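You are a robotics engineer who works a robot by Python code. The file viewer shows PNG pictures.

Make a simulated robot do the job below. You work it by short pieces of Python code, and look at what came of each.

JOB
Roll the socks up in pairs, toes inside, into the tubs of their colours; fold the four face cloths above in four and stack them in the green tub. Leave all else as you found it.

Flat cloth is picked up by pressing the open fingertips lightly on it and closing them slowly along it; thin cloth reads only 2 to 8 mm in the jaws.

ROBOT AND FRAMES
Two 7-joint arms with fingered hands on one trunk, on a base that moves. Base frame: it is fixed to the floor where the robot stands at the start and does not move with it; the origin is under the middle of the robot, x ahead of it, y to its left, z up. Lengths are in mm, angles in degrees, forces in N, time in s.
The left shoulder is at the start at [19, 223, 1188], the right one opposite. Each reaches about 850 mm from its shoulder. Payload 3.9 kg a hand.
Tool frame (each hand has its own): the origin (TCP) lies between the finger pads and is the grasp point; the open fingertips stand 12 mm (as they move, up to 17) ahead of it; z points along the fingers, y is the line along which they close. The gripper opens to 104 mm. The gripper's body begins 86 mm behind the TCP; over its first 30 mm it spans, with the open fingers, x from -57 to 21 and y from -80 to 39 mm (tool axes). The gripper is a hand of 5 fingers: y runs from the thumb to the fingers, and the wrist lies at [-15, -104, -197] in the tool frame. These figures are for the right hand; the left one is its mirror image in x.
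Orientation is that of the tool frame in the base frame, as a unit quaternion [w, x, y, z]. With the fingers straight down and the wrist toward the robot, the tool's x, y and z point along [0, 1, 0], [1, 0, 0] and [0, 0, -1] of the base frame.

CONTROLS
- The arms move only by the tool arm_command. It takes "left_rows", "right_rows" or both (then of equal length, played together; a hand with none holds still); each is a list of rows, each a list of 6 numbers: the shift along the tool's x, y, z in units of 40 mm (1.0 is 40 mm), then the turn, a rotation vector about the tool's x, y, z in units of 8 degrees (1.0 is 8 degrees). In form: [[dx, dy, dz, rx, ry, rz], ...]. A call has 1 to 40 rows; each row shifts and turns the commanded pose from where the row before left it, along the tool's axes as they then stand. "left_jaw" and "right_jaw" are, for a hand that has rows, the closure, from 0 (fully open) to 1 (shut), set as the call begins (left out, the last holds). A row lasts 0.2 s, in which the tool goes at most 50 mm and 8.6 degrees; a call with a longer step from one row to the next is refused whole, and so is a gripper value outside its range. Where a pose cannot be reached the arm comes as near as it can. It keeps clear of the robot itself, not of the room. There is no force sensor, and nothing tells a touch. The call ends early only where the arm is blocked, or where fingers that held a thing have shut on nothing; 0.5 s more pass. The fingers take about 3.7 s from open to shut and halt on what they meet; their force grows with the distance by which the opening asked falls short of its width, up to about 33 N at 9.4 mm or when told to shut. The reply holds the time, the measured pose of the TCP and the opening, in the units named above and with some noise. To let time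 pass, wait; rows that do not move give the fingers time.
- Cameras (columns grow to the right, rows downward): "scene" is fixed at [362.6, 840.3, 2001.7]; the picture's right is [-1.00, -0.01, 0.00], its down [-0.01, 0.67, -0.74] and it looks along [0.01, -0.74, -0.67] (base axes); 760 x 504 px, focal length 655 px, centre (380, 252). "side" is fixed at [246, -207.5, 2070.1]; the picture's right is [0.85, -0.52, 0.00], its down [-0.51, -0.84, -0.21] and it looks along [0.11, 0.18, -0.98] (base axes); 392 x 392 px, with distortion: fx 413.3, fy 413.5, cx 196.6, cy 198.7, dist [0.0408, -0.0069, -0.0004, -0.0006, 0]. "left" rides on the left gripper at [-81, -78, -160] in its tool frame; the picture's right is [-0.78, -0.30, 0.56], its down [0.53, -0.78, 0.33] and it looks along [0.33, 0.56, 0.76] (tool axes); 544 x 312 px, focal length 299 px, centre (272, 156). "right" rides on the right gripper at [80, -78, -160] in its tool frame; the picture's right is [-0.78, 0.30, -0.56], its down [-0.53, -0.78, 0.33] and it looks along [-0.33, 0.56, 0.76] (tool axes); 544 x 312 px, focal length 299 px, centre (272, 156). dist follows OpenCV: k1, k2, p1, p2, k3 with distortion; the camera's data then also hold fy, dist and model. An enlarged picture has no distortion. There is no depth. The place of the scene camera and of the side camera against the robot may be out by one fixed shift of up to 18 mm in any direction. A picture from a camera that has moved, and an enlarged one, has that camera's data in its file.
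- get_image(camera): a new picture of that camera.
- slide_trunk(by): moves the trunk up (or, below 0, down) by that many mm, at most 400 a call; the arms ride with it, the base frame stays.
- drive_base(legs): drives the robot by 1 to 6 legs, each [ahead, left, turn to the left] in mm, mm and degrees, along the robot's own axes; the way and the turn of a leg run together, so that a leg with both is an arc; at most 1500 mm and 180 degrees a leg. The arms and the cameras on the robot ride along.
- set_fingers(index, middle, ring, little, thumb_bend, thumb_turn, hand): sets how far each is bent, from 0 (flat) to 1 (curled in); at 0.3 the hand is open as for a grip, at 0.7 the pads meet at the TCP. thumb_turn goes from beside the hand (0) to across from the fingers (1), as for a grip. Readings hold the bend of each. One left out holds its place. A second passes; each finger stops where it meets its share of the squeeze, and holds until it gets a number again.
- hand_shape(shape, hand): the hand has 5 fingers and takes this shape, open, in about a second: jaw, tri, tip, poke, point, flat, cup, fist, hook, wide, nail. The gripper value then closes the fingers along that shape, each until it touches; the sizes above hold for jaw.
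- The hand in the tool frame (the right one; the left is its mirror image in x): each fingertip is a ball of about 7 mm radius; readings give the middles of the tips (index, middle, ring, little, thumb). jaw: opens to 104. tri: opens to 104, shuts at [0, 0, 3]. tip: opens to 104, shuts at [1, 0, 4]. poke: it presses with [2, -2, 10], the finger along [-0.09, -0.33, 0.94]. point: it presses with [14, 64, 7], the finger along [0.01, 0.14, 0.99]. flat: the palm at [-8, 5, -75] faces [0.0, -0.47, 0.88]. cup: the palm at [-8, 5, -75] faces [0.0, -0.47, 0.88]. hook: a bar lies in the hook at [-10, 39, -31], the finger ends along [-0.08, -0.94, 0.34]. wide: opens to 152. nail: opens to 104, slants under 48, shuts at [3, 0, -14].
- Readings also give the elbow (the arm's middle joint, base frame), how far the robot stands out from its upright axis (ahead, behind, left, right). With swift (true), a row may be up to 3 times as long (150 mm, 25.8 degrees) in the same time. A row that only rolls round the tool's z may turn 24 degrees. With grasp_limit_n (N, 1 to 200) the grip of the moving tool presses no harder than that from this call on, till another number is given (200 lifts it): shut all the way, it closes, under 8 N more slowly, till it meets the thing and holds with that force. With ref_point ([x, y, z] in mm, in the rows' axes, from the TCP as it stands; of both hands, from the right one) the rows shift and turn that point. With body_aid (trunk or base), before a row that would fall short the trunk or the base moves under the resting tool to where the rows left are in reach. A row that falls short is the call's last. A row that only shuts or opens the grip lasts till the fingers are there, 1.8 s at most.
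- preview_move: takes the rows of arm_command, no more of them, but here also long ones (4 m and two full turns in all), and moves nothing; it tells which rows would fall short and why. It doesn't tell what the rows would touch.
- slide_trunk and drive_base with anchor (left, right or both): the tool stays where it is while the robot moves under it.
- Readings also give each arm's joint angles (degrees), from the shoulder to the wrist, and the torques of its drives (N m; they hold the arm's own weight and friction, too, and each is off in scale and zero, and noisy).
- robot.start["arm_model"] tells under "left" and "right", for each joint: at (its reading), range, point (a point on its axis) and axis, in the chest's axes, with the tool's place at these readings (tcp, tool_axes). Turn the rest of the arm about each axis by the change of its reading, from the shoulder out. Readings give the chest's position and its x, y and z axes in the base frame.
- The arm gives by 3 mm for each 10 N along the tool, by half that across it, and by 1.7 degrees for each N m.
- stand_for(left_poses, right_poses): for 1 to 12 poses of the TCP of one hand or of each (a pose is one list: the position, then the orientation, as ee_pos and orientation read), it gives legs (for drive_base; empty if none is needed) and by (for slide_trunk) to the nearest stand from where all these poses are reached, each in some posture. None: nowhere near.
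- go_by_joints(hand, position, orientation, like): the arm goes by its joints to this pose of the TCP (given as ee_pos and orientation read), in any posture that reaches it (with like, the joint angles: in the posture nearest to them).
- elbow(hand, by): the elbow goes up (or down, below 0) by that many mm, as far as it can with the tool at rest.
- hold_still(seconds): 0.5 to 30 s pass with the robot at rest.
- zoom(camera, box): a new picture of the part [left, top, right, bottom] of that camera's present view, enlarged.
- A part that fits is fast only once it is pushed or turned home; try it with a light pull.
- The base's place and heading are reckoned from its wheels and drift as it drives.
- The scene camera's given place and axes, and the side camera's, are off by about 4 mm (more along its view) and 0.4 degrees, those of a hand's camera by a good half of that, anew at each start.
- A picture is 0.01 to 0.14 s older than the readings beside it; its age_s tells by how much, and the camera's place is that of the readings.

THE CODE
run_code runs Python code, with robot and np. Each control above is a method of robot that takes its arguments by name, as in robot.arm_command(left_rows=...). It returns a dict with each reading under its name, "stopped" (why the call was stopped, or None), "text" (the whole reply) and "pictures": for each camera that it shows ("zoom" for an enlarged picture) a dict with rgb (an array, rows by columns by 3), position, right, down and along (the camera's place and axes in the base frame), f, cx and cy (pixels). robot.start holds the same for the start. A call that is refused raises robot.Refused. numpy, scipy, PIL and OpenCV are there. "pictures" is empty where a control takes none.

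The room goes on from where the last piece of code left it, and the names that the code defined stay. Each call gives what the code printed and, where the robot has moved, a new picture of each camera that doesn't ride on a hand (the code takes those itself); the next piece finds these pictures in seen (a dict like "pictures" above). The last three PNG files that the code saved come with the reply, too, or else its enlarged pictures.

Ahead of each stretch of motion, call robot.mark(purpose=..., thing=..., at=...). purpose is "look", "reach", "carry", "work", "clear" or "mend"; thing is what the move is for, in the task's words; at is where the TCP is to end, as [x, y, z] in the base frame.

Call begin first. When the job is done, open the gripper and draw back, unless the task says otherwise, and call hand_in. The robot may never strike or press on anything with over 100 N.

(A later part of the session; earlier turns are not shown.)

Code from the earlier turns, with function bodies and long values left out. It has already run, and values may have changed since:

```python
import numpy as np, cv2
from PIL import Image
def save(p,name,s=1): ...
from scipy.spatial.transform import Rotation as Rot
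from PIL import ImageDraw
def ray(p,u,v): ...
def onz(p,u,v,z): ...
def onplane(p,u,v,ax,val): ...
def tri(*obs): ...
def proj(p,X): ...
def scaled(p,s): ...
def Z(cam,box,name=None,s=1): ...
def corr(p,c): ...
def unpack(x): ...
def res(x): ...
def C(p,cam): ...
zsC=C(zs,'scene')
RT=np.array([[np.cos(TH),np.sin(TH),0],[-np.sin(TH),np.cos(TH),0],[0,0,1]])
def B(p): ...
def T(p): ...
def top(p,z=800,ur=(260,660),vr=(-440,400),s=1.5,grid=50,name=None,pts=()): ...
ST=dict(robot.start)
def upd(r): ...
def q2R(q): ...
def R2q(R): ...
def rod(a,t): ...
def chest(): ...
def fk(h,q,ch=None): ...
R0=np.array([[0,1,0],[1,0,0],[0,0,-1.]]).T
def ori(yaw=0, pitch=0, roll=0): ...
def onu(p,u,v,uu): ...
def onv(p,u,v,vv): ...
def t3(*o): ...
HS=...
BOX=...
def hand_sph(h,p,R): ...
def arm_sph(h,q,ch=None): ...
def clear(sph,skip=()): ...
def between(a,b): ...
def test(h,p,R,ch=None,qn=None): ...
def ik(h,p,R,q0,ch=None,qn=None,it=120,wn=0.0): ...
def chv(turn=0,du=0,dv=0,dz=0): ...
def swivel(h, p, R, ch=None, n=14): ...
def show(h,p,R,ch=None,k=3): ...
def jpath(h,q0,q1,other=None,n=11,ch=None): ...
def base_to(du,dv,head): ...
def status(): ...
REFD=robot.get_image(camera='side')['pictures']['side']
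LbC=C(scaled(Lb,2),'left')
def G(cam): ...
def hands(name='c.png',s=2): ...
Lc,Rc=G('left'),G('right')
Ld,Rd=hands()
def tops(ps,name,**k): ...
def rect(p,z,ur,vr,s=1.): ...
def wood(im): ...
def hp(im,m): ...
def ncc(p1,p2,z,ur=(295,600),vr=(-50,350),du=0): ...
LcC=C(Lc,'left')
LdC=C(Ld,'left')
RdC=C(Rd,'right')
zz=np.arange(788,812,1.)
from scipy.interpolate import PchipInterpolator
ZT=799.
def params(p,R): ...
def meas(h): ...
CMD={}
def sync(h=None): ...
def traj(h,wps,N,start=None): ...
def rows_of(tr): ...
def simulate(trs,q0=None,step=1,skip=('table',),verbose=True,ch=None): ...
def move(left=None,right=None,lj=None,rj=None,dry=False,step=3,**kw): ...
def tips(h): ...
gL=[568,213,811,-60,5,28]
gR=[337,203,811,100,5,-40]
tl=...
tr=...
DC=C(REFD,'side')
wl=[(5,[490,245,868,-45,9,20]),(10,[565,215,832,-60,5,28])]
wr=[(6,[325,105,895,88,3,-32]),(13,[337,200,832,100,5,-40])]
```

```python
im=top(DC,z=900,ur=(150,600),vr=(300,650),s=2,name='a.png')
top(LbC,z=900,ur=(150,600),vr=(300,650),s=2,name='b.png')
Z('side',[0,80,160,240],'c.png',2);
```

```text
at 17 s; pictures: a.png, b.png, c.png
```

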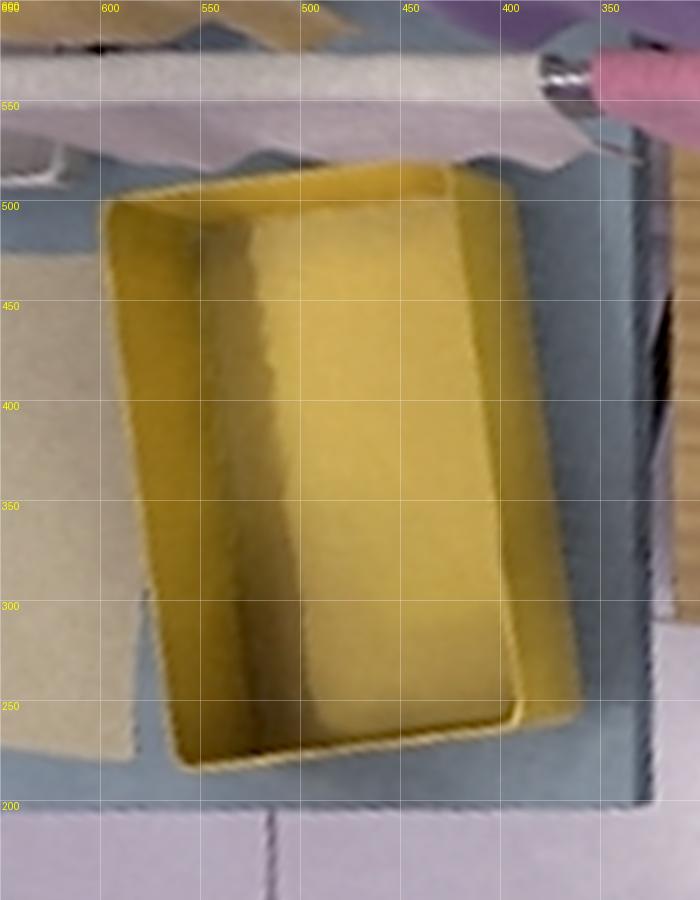

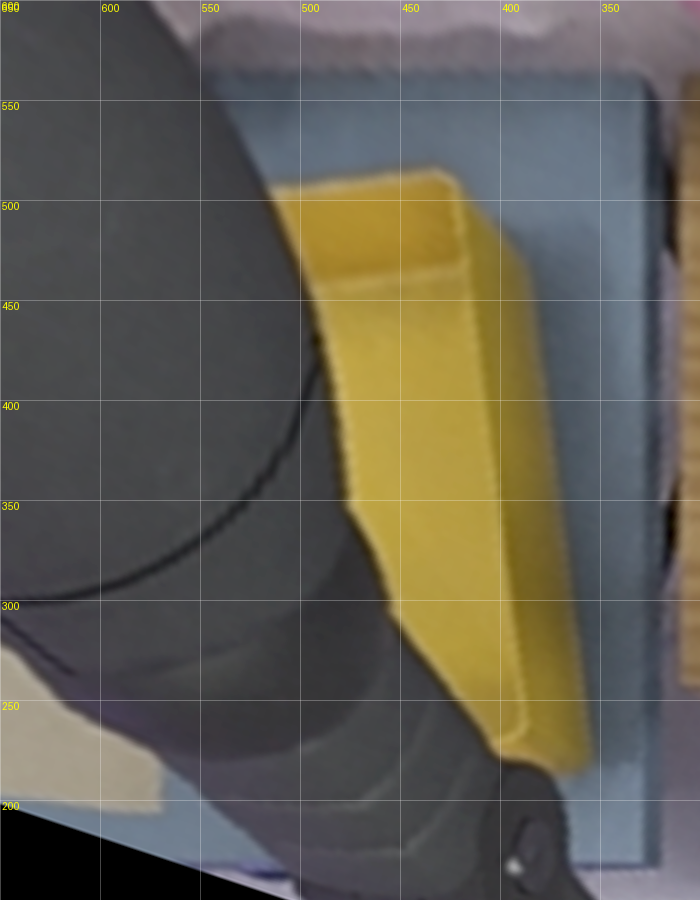

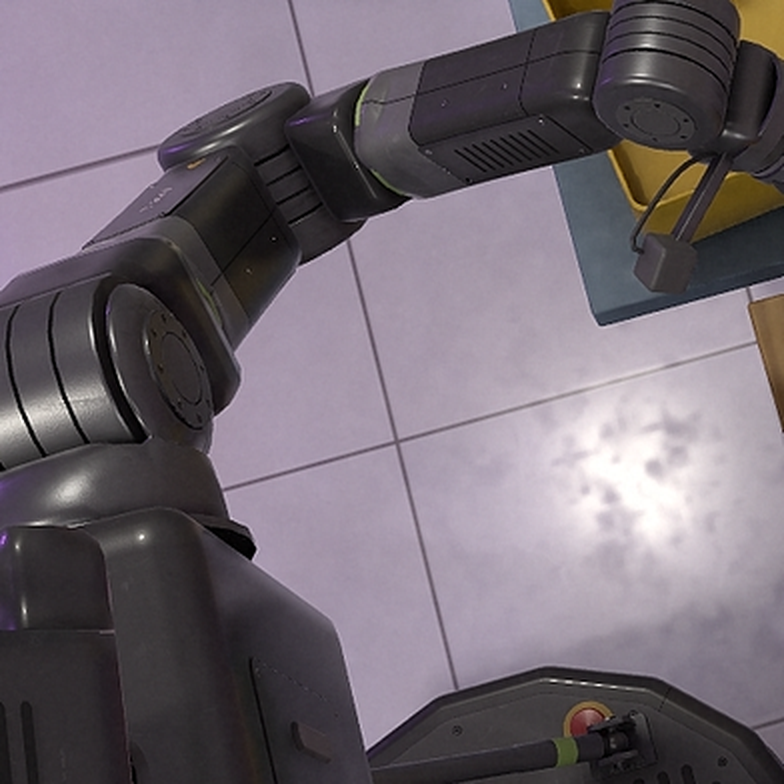

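```python
BOX['tray']=([228,392,830],[520,600,903])
def arm_sph(h,q,ch=None):
    p,R,P,A=fk(h,q,ch);c,r,n=hand_sph(h,p,R)
    f=[P[3]+(P[5]-P[3])*t for t in np.linspace(0,.85,7)];ua=[P[1]+(P[3]-P[1])*t for t in (.4,.7)]
    return np.vstack([c,f,ua]),np.r_[r,[58,50,43,41,41,41,41],52,52],n+['elb']+['fore']*6+['up']*2
def mark(purpose,thing,at): robot.mark(purpose=purpose,thing=thing,at=[float(x) for x in B(at[:3])])
mark('reach','blue sock',wl[-1][1])
move(wl,wr,lj=0.68,rj=0.68);status();print(ST['left_fingertips'],ST['right_fingertips'],ST['left_bend']);print(tips('left'),tips('right'))
Le,Re=hands()
```

```text
left at [565.7 215.1 831.7 -59.8   5.3  27.9] off [ 0.7  0.1 -0.3  0.2  0.3 -0.1] gap 33.6 elb [157. 383. 947.]
right at [336.1 199.4 832.   99.8   5.  -39.9] off [-0.9 -0.6  0.  -0.2  0.   0.1] gap 33.4 elb [ 175. -226.  920.]
left tcp [565.7 215.1 831.7] gap 33.6 q [ 34  27 -28  86  44 -55 -47] elb [157. 383. 947.] [(13, 'lowcloth', 'wrist'), (13, 'tray', 'fore'), (23, 'wall', 'lit')]
right tcp [336.1 199.4 832. ] gap 33.4 q [ 36   7 -72 104  17 -52 -29] elb [ 175. -226.  920.] [(44, 'table', 'thm'), (126, 'ltable', 'fm'), (138, 'tray', 'fm')]
t 20.3 base [-34.6  18.2] -14.9 chest z 1188.9 stopped None
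[[-6.7, 22.7, 4.0], [11.6, 24.2, 4.2], [27.3, 23.0, 0.2], [43.1, 26.3, -11.8], [0.0, -24.6, 3.2]] [[6.1, 23.3, 3.8], [-10.4, 24.0, 3.8], [-26.9, 25.0, -0.8], [-42.3, 26.6, -12.0], [-0.6, -25.1, 3.9]] [0.57, 0.57, 0.57, 0.57, 0.57, 1.0]
[[573.9 193.  827.1]
 [588.3 200.6 835.6]
 [597.6 208.5 846.4]
 [605.6 211.3 864.6]
 [554.8 236.8 826.6]] [[329.8 222.4 827.2]
 [342.4 224.4 837.8]
 [352.  225.8 852. ]
 [356.6 226.5 870.5]
 [343.2 175.4 827.2]]
at 20 s; pictures: scene, side, c.png
```

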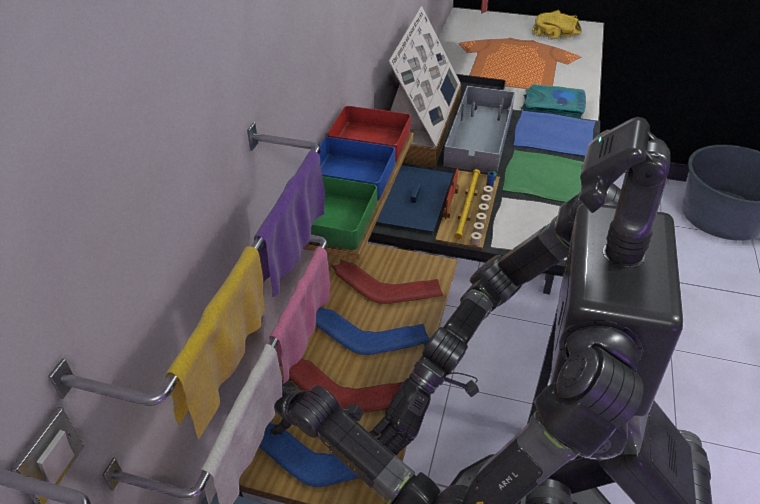

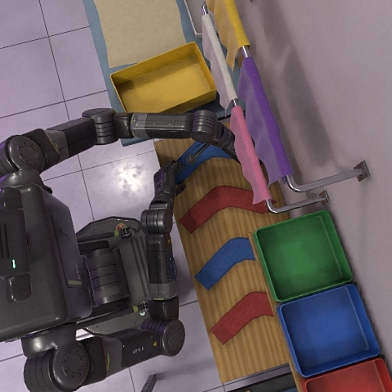

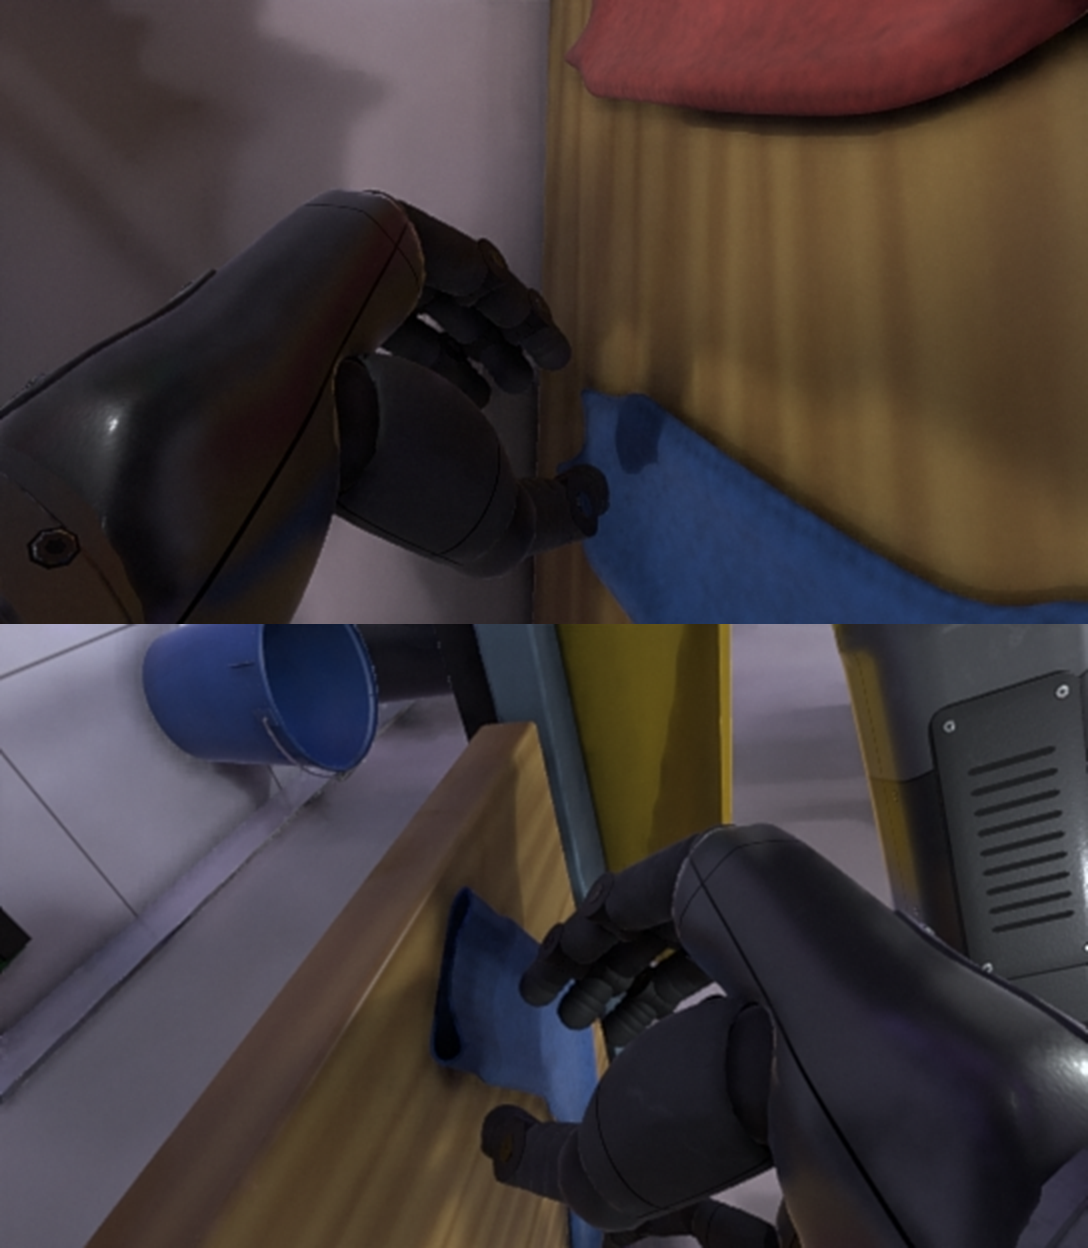

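```python
LeC=C(Le,'left');ReC=C(Re,'right')
for n,(a,b) in dict(LdLe=(LdC,LeC),RdLe=(RdC,LeC),rawLdLe=(Ld,Le),RdRe=(RdC,ReC),LdRe=(LdC,ReC)).items():
    v=np.array([ncc(a,b,z,ur=(295,560)) for z in zz]);print(n,zz[np.nanargmax(v)],np.nanmax(v).round(2))
def overlay(p,h,pts=(),gamma=.6):
    im=Image.fromarray(np.clip(255*(p['rgb']/255.)**gamma,0,255).astype(np.uint8));dr=ImageDraw.Draw(im)
    for X in B(tips(h)):
        u,v=proj(p,X);r=7*p['f']/((X-p['position'])@p['along']);dr.ellipse([u-r,v-r,u+r,v+r],outline=(0,255,0))
    for X in pts:
        u,v=proj(p,B(X));dr.ellipse([u-3,v-3,u+3,v+3],outline=(255,255,0))
    return np.array(im)
save(np.vstack([overlay(LeC,'left',[(574,193,799),(555,237,802)]),overlay(ReC,'right',[(330,222,802),(343,175,799),(289,200,799),(289,300,799),(289,100,799),(289,352,799)])]),'a.png')
print(t3((ReC,432,1050-624),(LdC,1014,353),(RdC,352,702-624)),t3((ReC,468,887-624),(LdC,1042,518)),t3((LeC,583,392),(LdC,568,227)))
```

```text
LdLe 802.0 0.79
RdLe 808.0 0.59
rawLdLe 804.0 0.7
RdRe 803.0 0.72
LdRe 804.0 0.61
(array([327., 186., 807.]), [2.8, 2.3, 1.6]) (array([298., 233., 808.]), [0.2, 0.2]) (array([587., 202., 806.]), [0.2, 0.2])
at 20 s; pictures: a.png
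```

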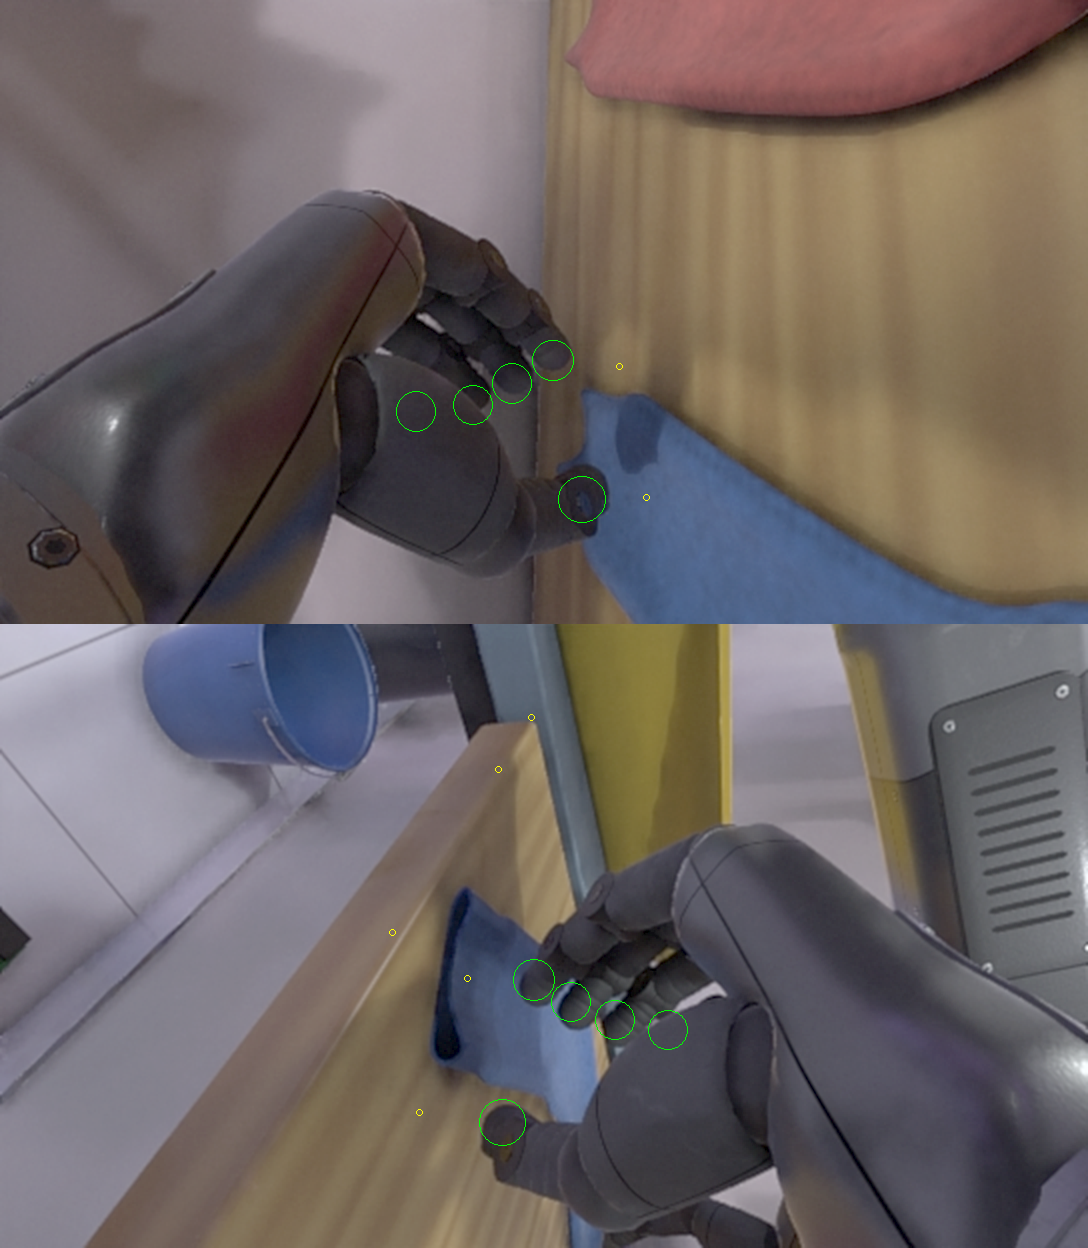

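```python
ZT=802.
tq0={h:np.array(ST[h+'_joint torques']) for h in('left','right')}
gL=[565,215,812.5,-60,5,28];gR=[337,202,812.5,100,5,-40]
mark('reach','blue sock',gL)
move([(4,gL)],[(4,gR)]);print(tips('left'),tips('right'))
for h in tq0: print(h,(np.array(ST[h+'_joint torques'])-tq0[h]).round(2),ST[h+'_fingertips'],ST[h+'_bend'])
def hands(name='c.png',s=2,g=.65):
    l=scaled(G('left'),s);r=scaled(G('right'),s);im=np.vstack([l['rgb'],r['rgb']]);save(np.clip(255*(im/255.)**g,0,255).astype(np.uint8),name);return C(l,'left'),C(r,'right')
Lf,Rf=hands()
```

```text
left at [565.6 215.2 814.4 -59.8   5.3  28.1] off [0.6 0.2 1.9 0.2 0.3 0.1] gap 33.6 elb [154. 380. 943.]
right at [335.7 201.1 813.7  99.8   4.9 -40. ] off [-1.3 -0.9  1.2 -0.2 -0.1  0. ] gap 33.4 elb [ 168. -226.  916.]
[[573.8 193.1 809.8]
 [588.2 200.6 818.4]
 [597.4 208.6 829.1]
 [605.4 211.3 847.4]
 [556.1 237.8 809.8]] [[329.5 224.2 808.9]
 [342.  226.1 819.5]
 [351.6 227.6 833.7]
 [356.1 228.3 852.2]
 [342.9 177.2 808.9]]
left [-1.16 -0.83 -1.01 -0.72 -0.22 -0.41  0.13] [[-6.7, 22.7, 4.0], [11.6, 24.2, 4.2], [27.3, 23.0, 0.2], [43.1, 26.3, -11.8], [1.7, -24.7, 3.6]] [0.57, 0.57, 0.57, 0.57, 0.56, 1.0]
right [-0.26 -0.03 -0.46 -0.62  0.25  0.    0.05] [[6.1, 23.3, 3.8], [-10.4, 24.0, 3.8], [-26.9, 25.0, -0.8], [-42.3, 26.6, -12.0], [-0.6, -25.1, 3.9]] [0.57, 0.57, 0.57, 0.57, 0.57, 1.0]
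at 21 s; pictures: scene, side, c.png
```

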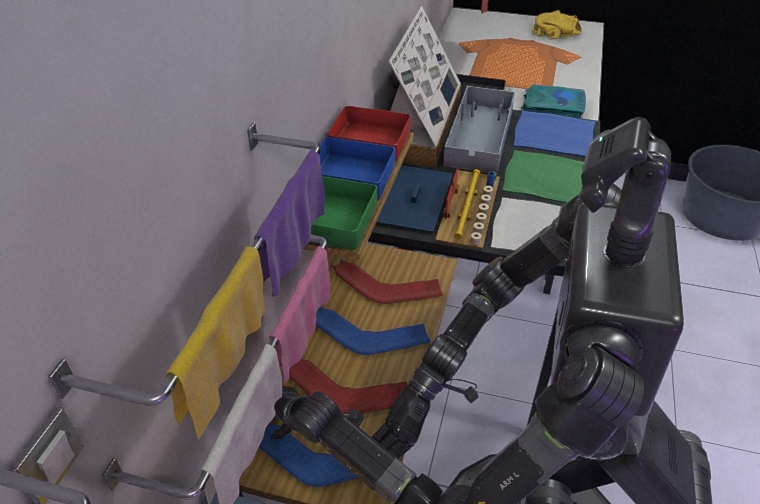

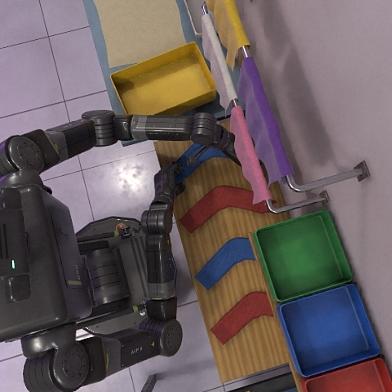

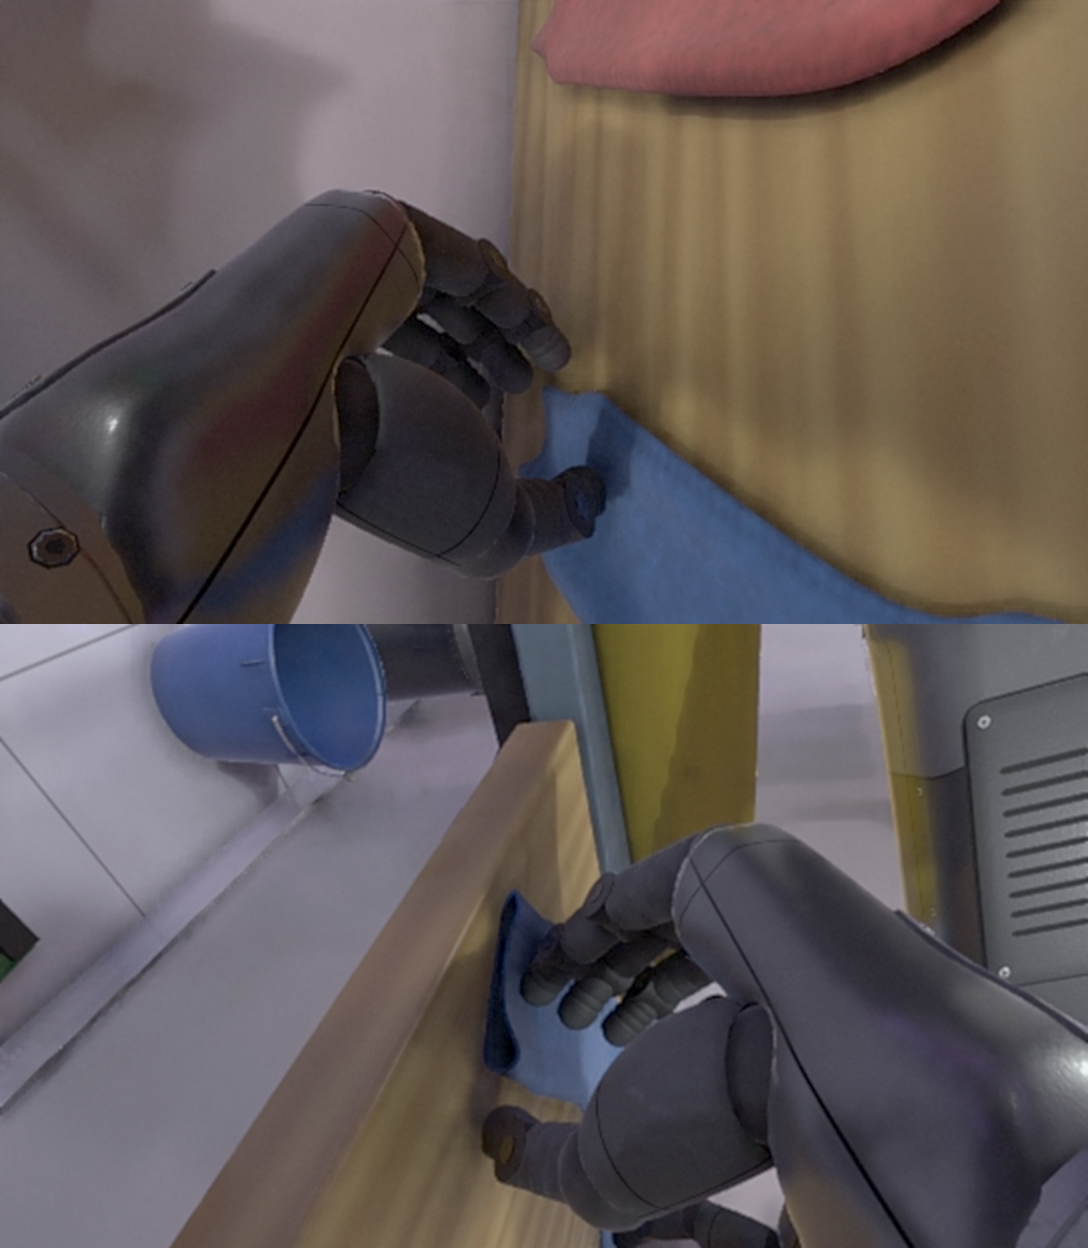

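```python
gL[2]=811.5;gR[2]=811
mark('reach','blue sock',gL)
move([(2,gL),(7,gL)],[(2,gR),(7,gR)],lj=1,rj=1);print(tips('left'),tips('right'))
for h in tq0: print(h,ST[h+'_fingertips'],ST[h+'_bend'])
Lf,Rf=hands()
```

```text
left at [566.1 214.8 815.2 -59.8   5.4  28.3] off [ 1.1 -0.2  3.7  0.2  0.4  0.3] gap 0.0 elb [153. 380. 943.]
right at [336.  201.5 815.8  99.9   5.3 -40.2] off [-1.  -0.5  4.8 -0.1  0.3 -0.2] gap 0.0 elb [ 168. -226.  916.]
[[565.1 208.5 808.4]
 [573.2 222.7 816.1]
 [586.5 228.2 827.1]
 [593.3 231.4 845.5]
 [565.9 218.5 812.5]] [[333.4 207.2 807.7]
 [345.9 196.7 820.1]
 [357.7 202.5 832. ]
 [361.1 204.5 852.9]
 [337.7 198.  813.9]]
left [[-7.0, 4.2, 4.5], [9.5, -3.2, 3.7], [27.2, -0.2, 1.0], [42.4, 2.2, -11.5], [0.4, -3.5, 2.9]] [0.68, 0.72, 0.72, 0.72, 0.7, 1.0]
right [[6.8, 5.3, 5.6], [-9.9, -6.0, 2.0], [-27.0, -1.3, 1.4], [-43.2, 2.0, -12.0], [0.2, -3.9, 1.8]] [0.68, 0.73, 0.72, 0.72, 0.71, 1.0]
at 25 s; pictures: scene, side, c.png
```

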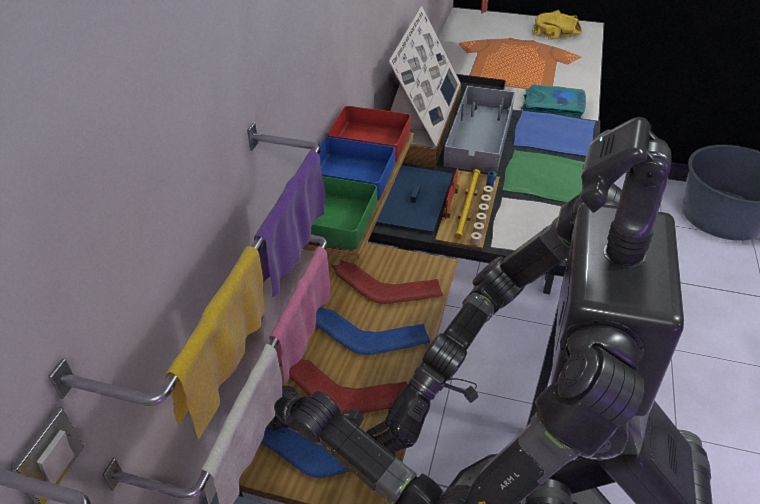

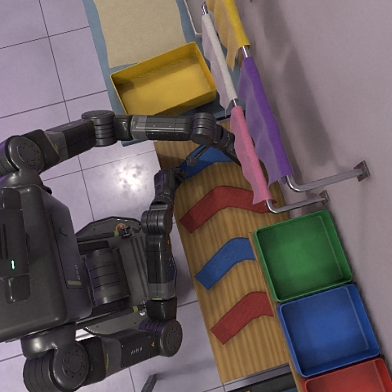

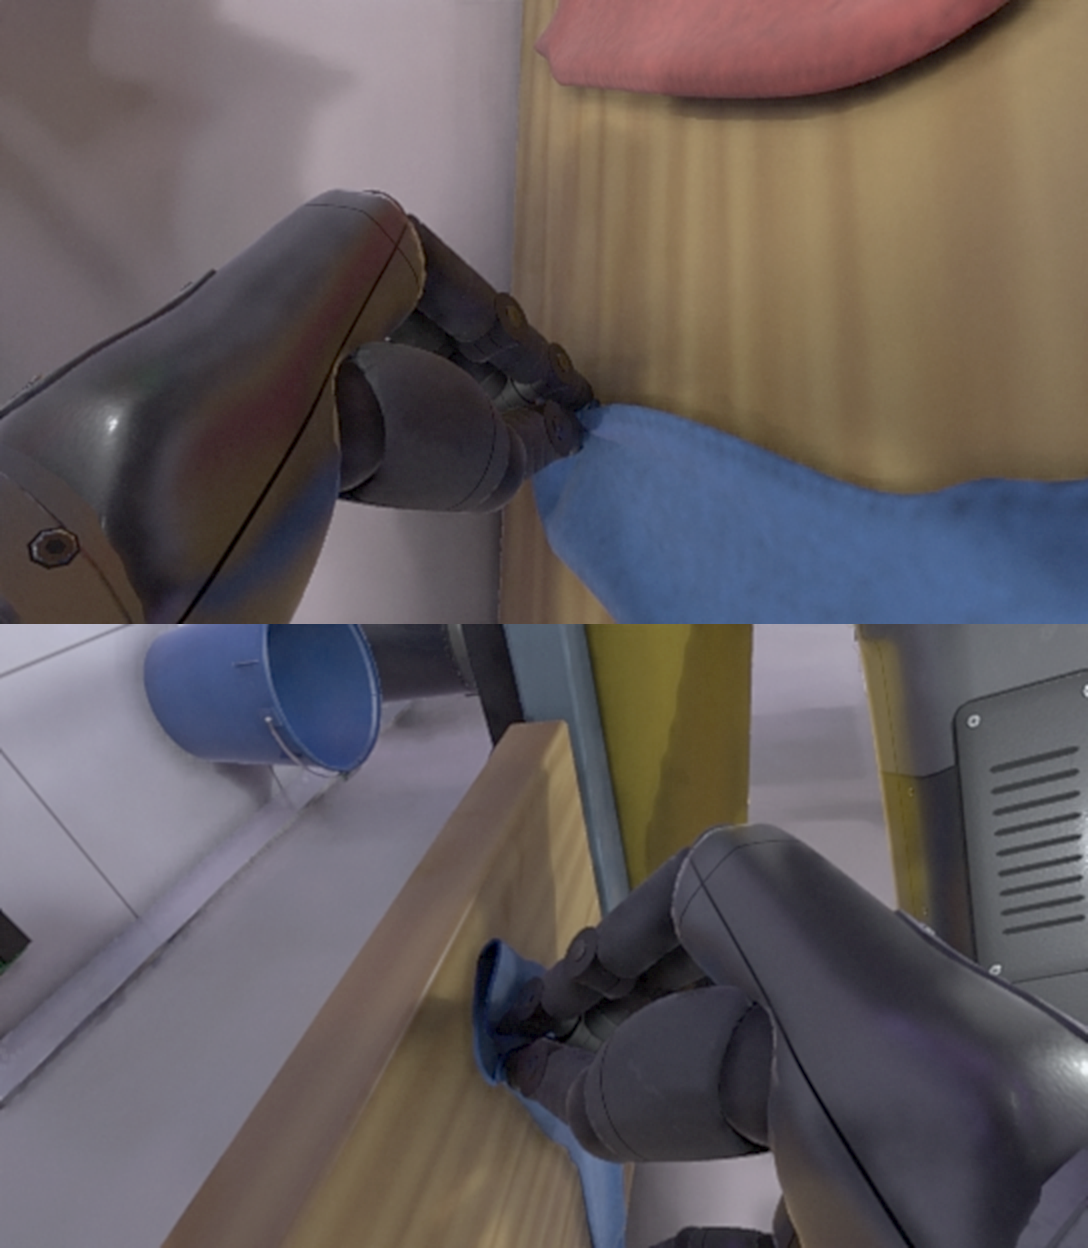

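```python
ZT=800.5
wl=[(6,[560,190,855,-62,18,26])];wr=[(6,[333,177,855,100,5,-40])]
mark('carry','blue sock',wl[-1][1])
move(wl,wr);print(ST['left_fingertips'],ST['right_fingertips'])
Lf,Rf=hands()
Z('scene',[240,380,430,504],'b.png',1.3);
```

```text
left at [560.6 190.7 854.5 -61.9  17.7  26. ] off [ 0.6  0.7 -0.5  0.1 -0.3  0. ] gap 0.0 elb [140. 385. 937.]
right at [332.2 175.4 855.3  99.8   5.  -39.9] off [-0.8 -1.6  0.3 -0.2  0.   0.1] gap 0.0 elb [ 178. -247.  926.]
[[-6.6, 1.8, 3.9], [12.2, 2.1, 3.0], [27.1, 2.9, 0.5], [41.8, 5.4, -12.3], [1.7, 0.5, 0.9]] [[3.6, 5.6, 4.8], [-10.5, -4.6, 1.7], [-27.0, -1.3, 1.4], [-43.2, 2.0, -12.0], [-1.3, -4.9, 2.9]]
at 27 s; pictures: scene, side, c.png, b.png
```

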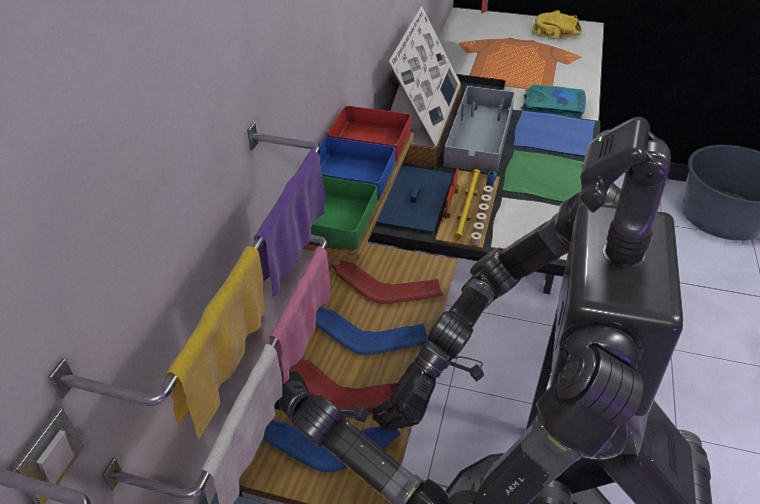

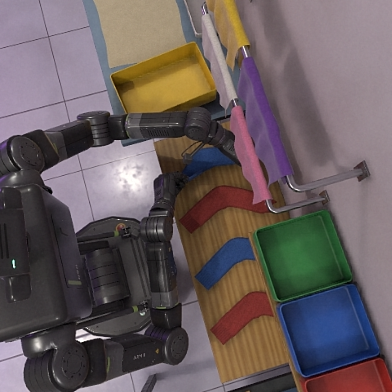

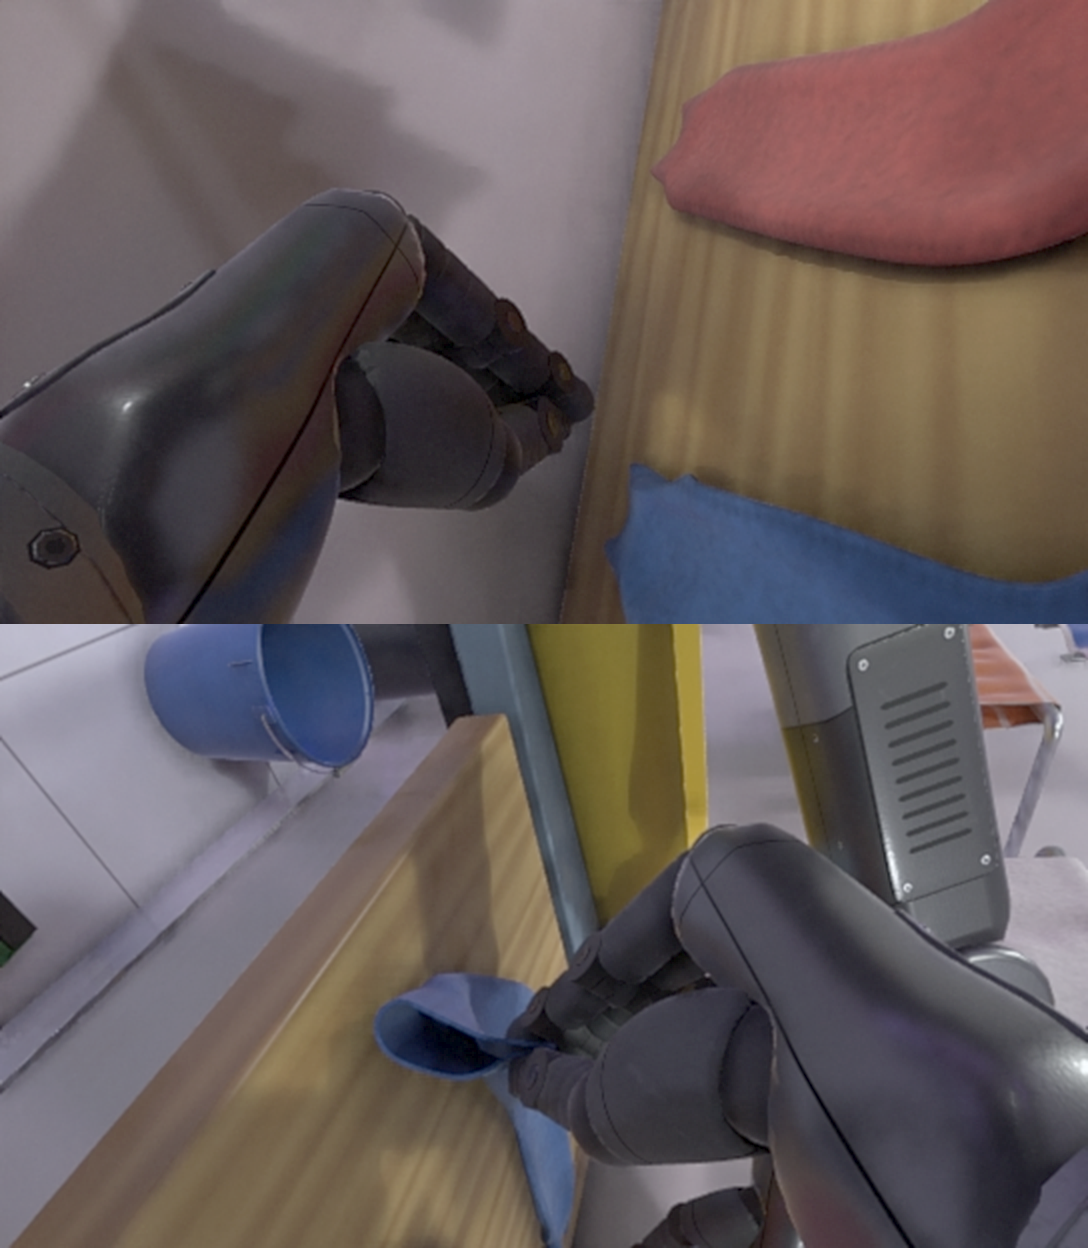

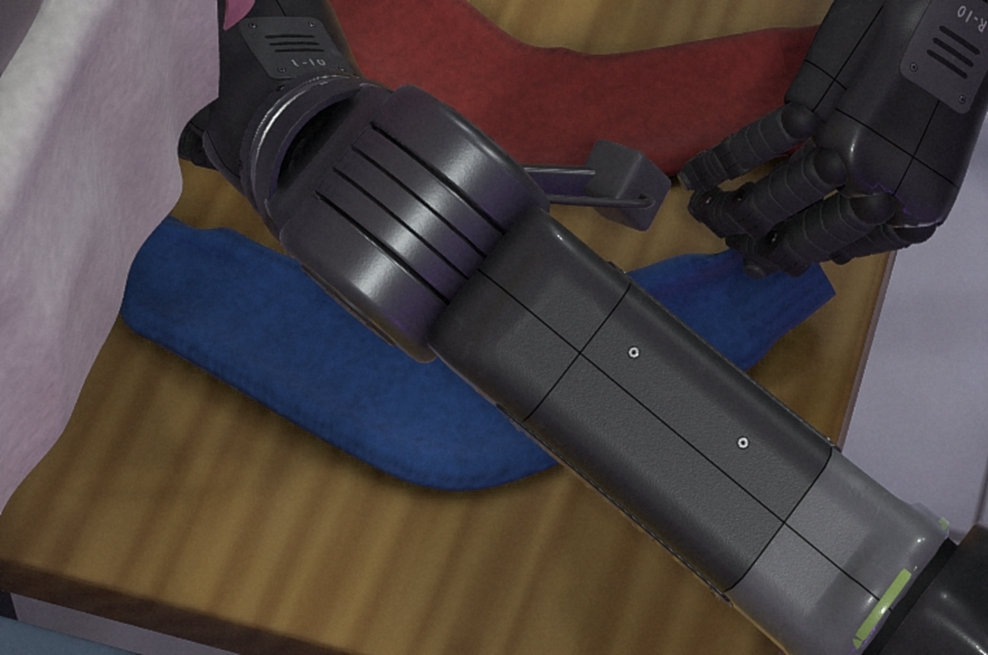

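```python
sc=C(Z('scene',[240,380,430,504]),'scene')
tops([Lf,sc],'a.png',z=805,vr=(50,350),ur=(290,650),s=2.2)
print(T(onz(Lf,632,463,805)),T(onz(Lf,607,547,805)),T(onz(Lf,695,477,806)))
```

```text
[588.05755104 192.50963089 805.        ] [597.32221823 224.82210484 805.        ] [547.61172843 196.80321516 806.        ]
at 27 s; pictures: a.png
```

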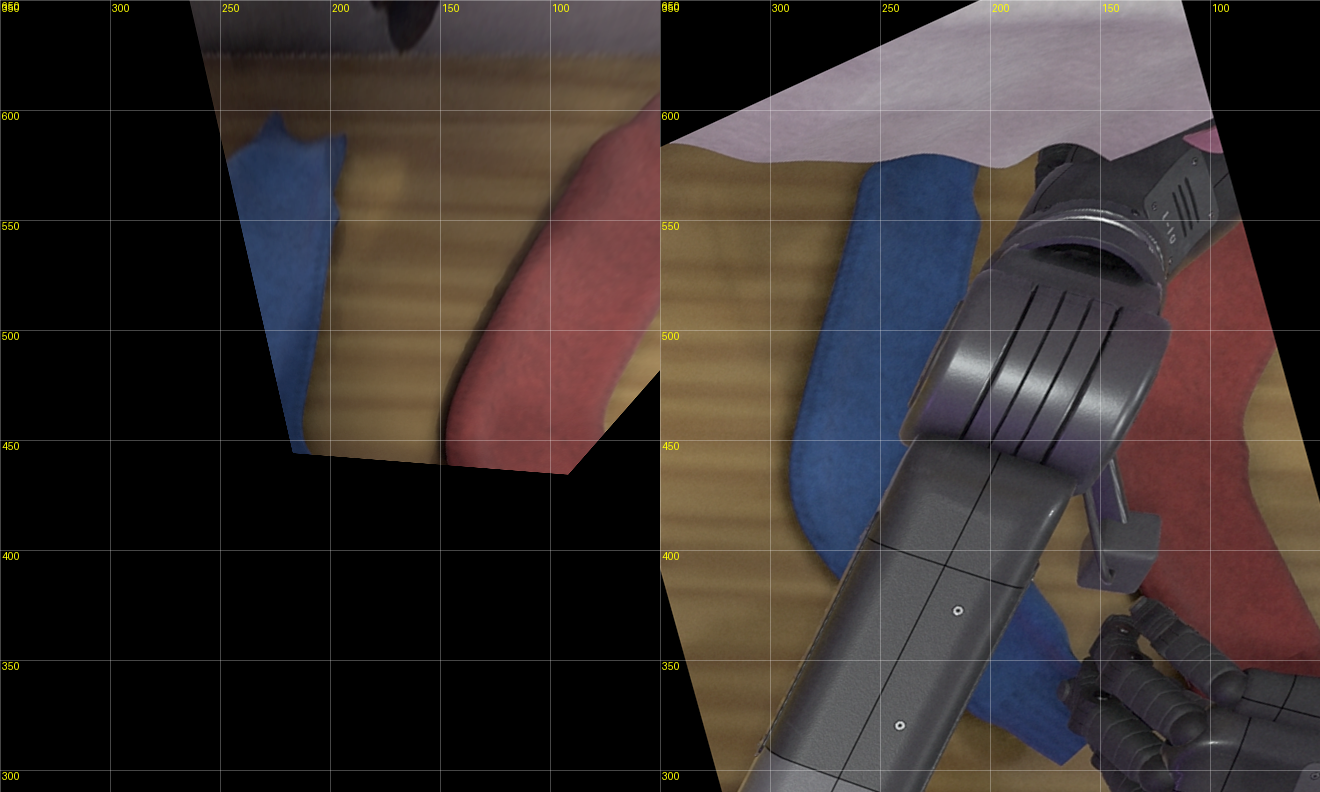

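```python
gL=[556,216,812.5,-70,5,27]
mark('mend','blue sock',gL)
move([(5,[556,212,832,-68,8,27]),(9,gL)],lj=0.58);print(tips('left'))
L1=C(scaled(G('left'),2),'left')
gL[2]=811.5
move([(2,gL),(7,gL)],lj=1);print(tips('left'),ST['left_fingertips'])
L2_=C(scaled(G('left'),2),'left')
def gam(im,g=.65): return np.clip(255*(im/255.)**g,0,255).astype(np.uint8)
save(gam(np.vstack([L1['rgb'],L2_['rgb']])),'c.png')
```

```text
left at [556.1 216.  814.8 -70.1   5.   27.1] off [ 0.1 -0.   2.3 -0.1 -0.   0.1] gap 42.5 elb [157. 394. 954.]
[[563.2 187.7 810.5]
 [577.2 192.8 818.8]
 [588.2 197.5 829.6]
 [596.3 200.1 846.9]
 [548.1 244.3 810.4]]
left at [556.5 216.4 813.9 -70.2   5.1  27.1] off [ 0.5  0.4  2.4 -0.2  0.1  0.1] gap 0.0 elb [157. 394. 954.]
[[551.9 216.3 807.9]
 [569.  215.7 814.5]
 [578.3 225.5 826.6]
 [586.2 227.5 844.6]
 [559.4 215.3 814.1]] [[-6.5, -2.0, 3.2], [10.3, 4.9, 5.1], [26.8, 0.0, -0.6], [42.2, 2.4, -12.8], [2.1, 2.0, 1.1]]
at 32 s; pictures: scene, side, c.png
```

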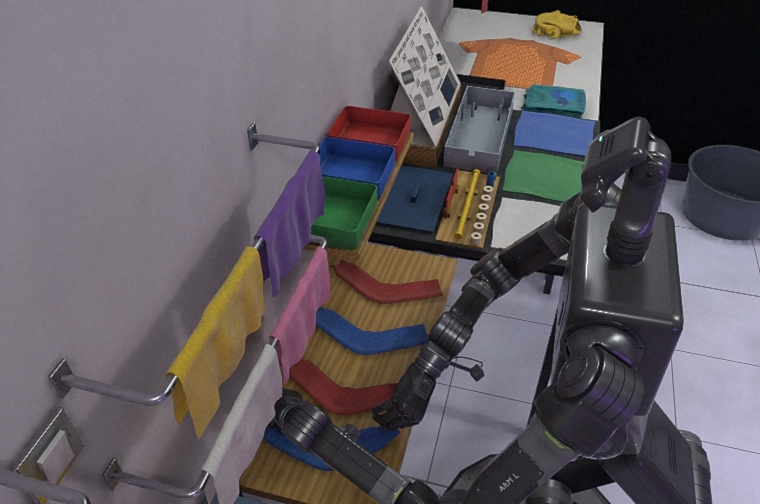

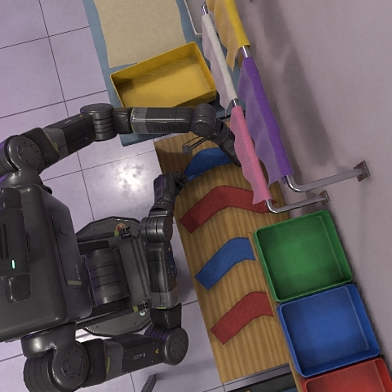

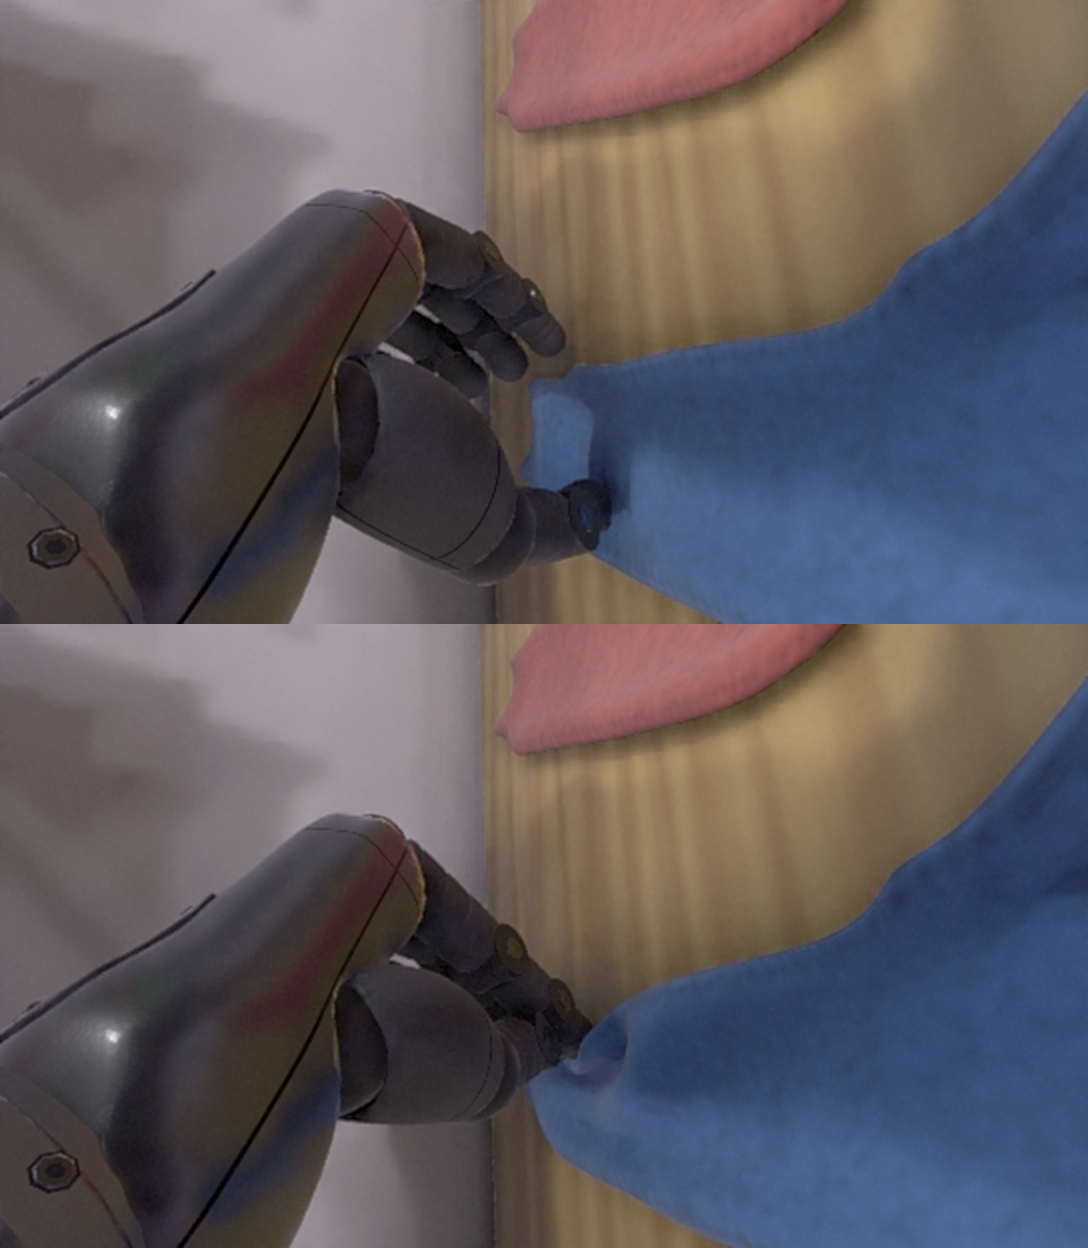

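```python
wl=[(6,[556,192,852,-68,12,27])]
mark('carry','blue sock',wl[-1][1])
move(wl);print(ST['left_fingertips'])
Lf,Rf=hands()
Z('scene',[240,380,430,504],'b.png',1.3);
```

```text
left at [556.7 192.4 851.8 -67.8  11.7  26.8] off [ 0.7  0.4 -0.2  0.2 -0.3 -0.2] gap 0.0 elb [153. 391. 950.]
[[-7.0, -1.4, 3.2], [11.5, 5.6, 4.8], [27.1, 2.8, 0.3], [41.9, 4.8, -12.3], [3.6, 2.6, -0.1]]
at 34 s; pictures: scene, side, c.png, b.png
```

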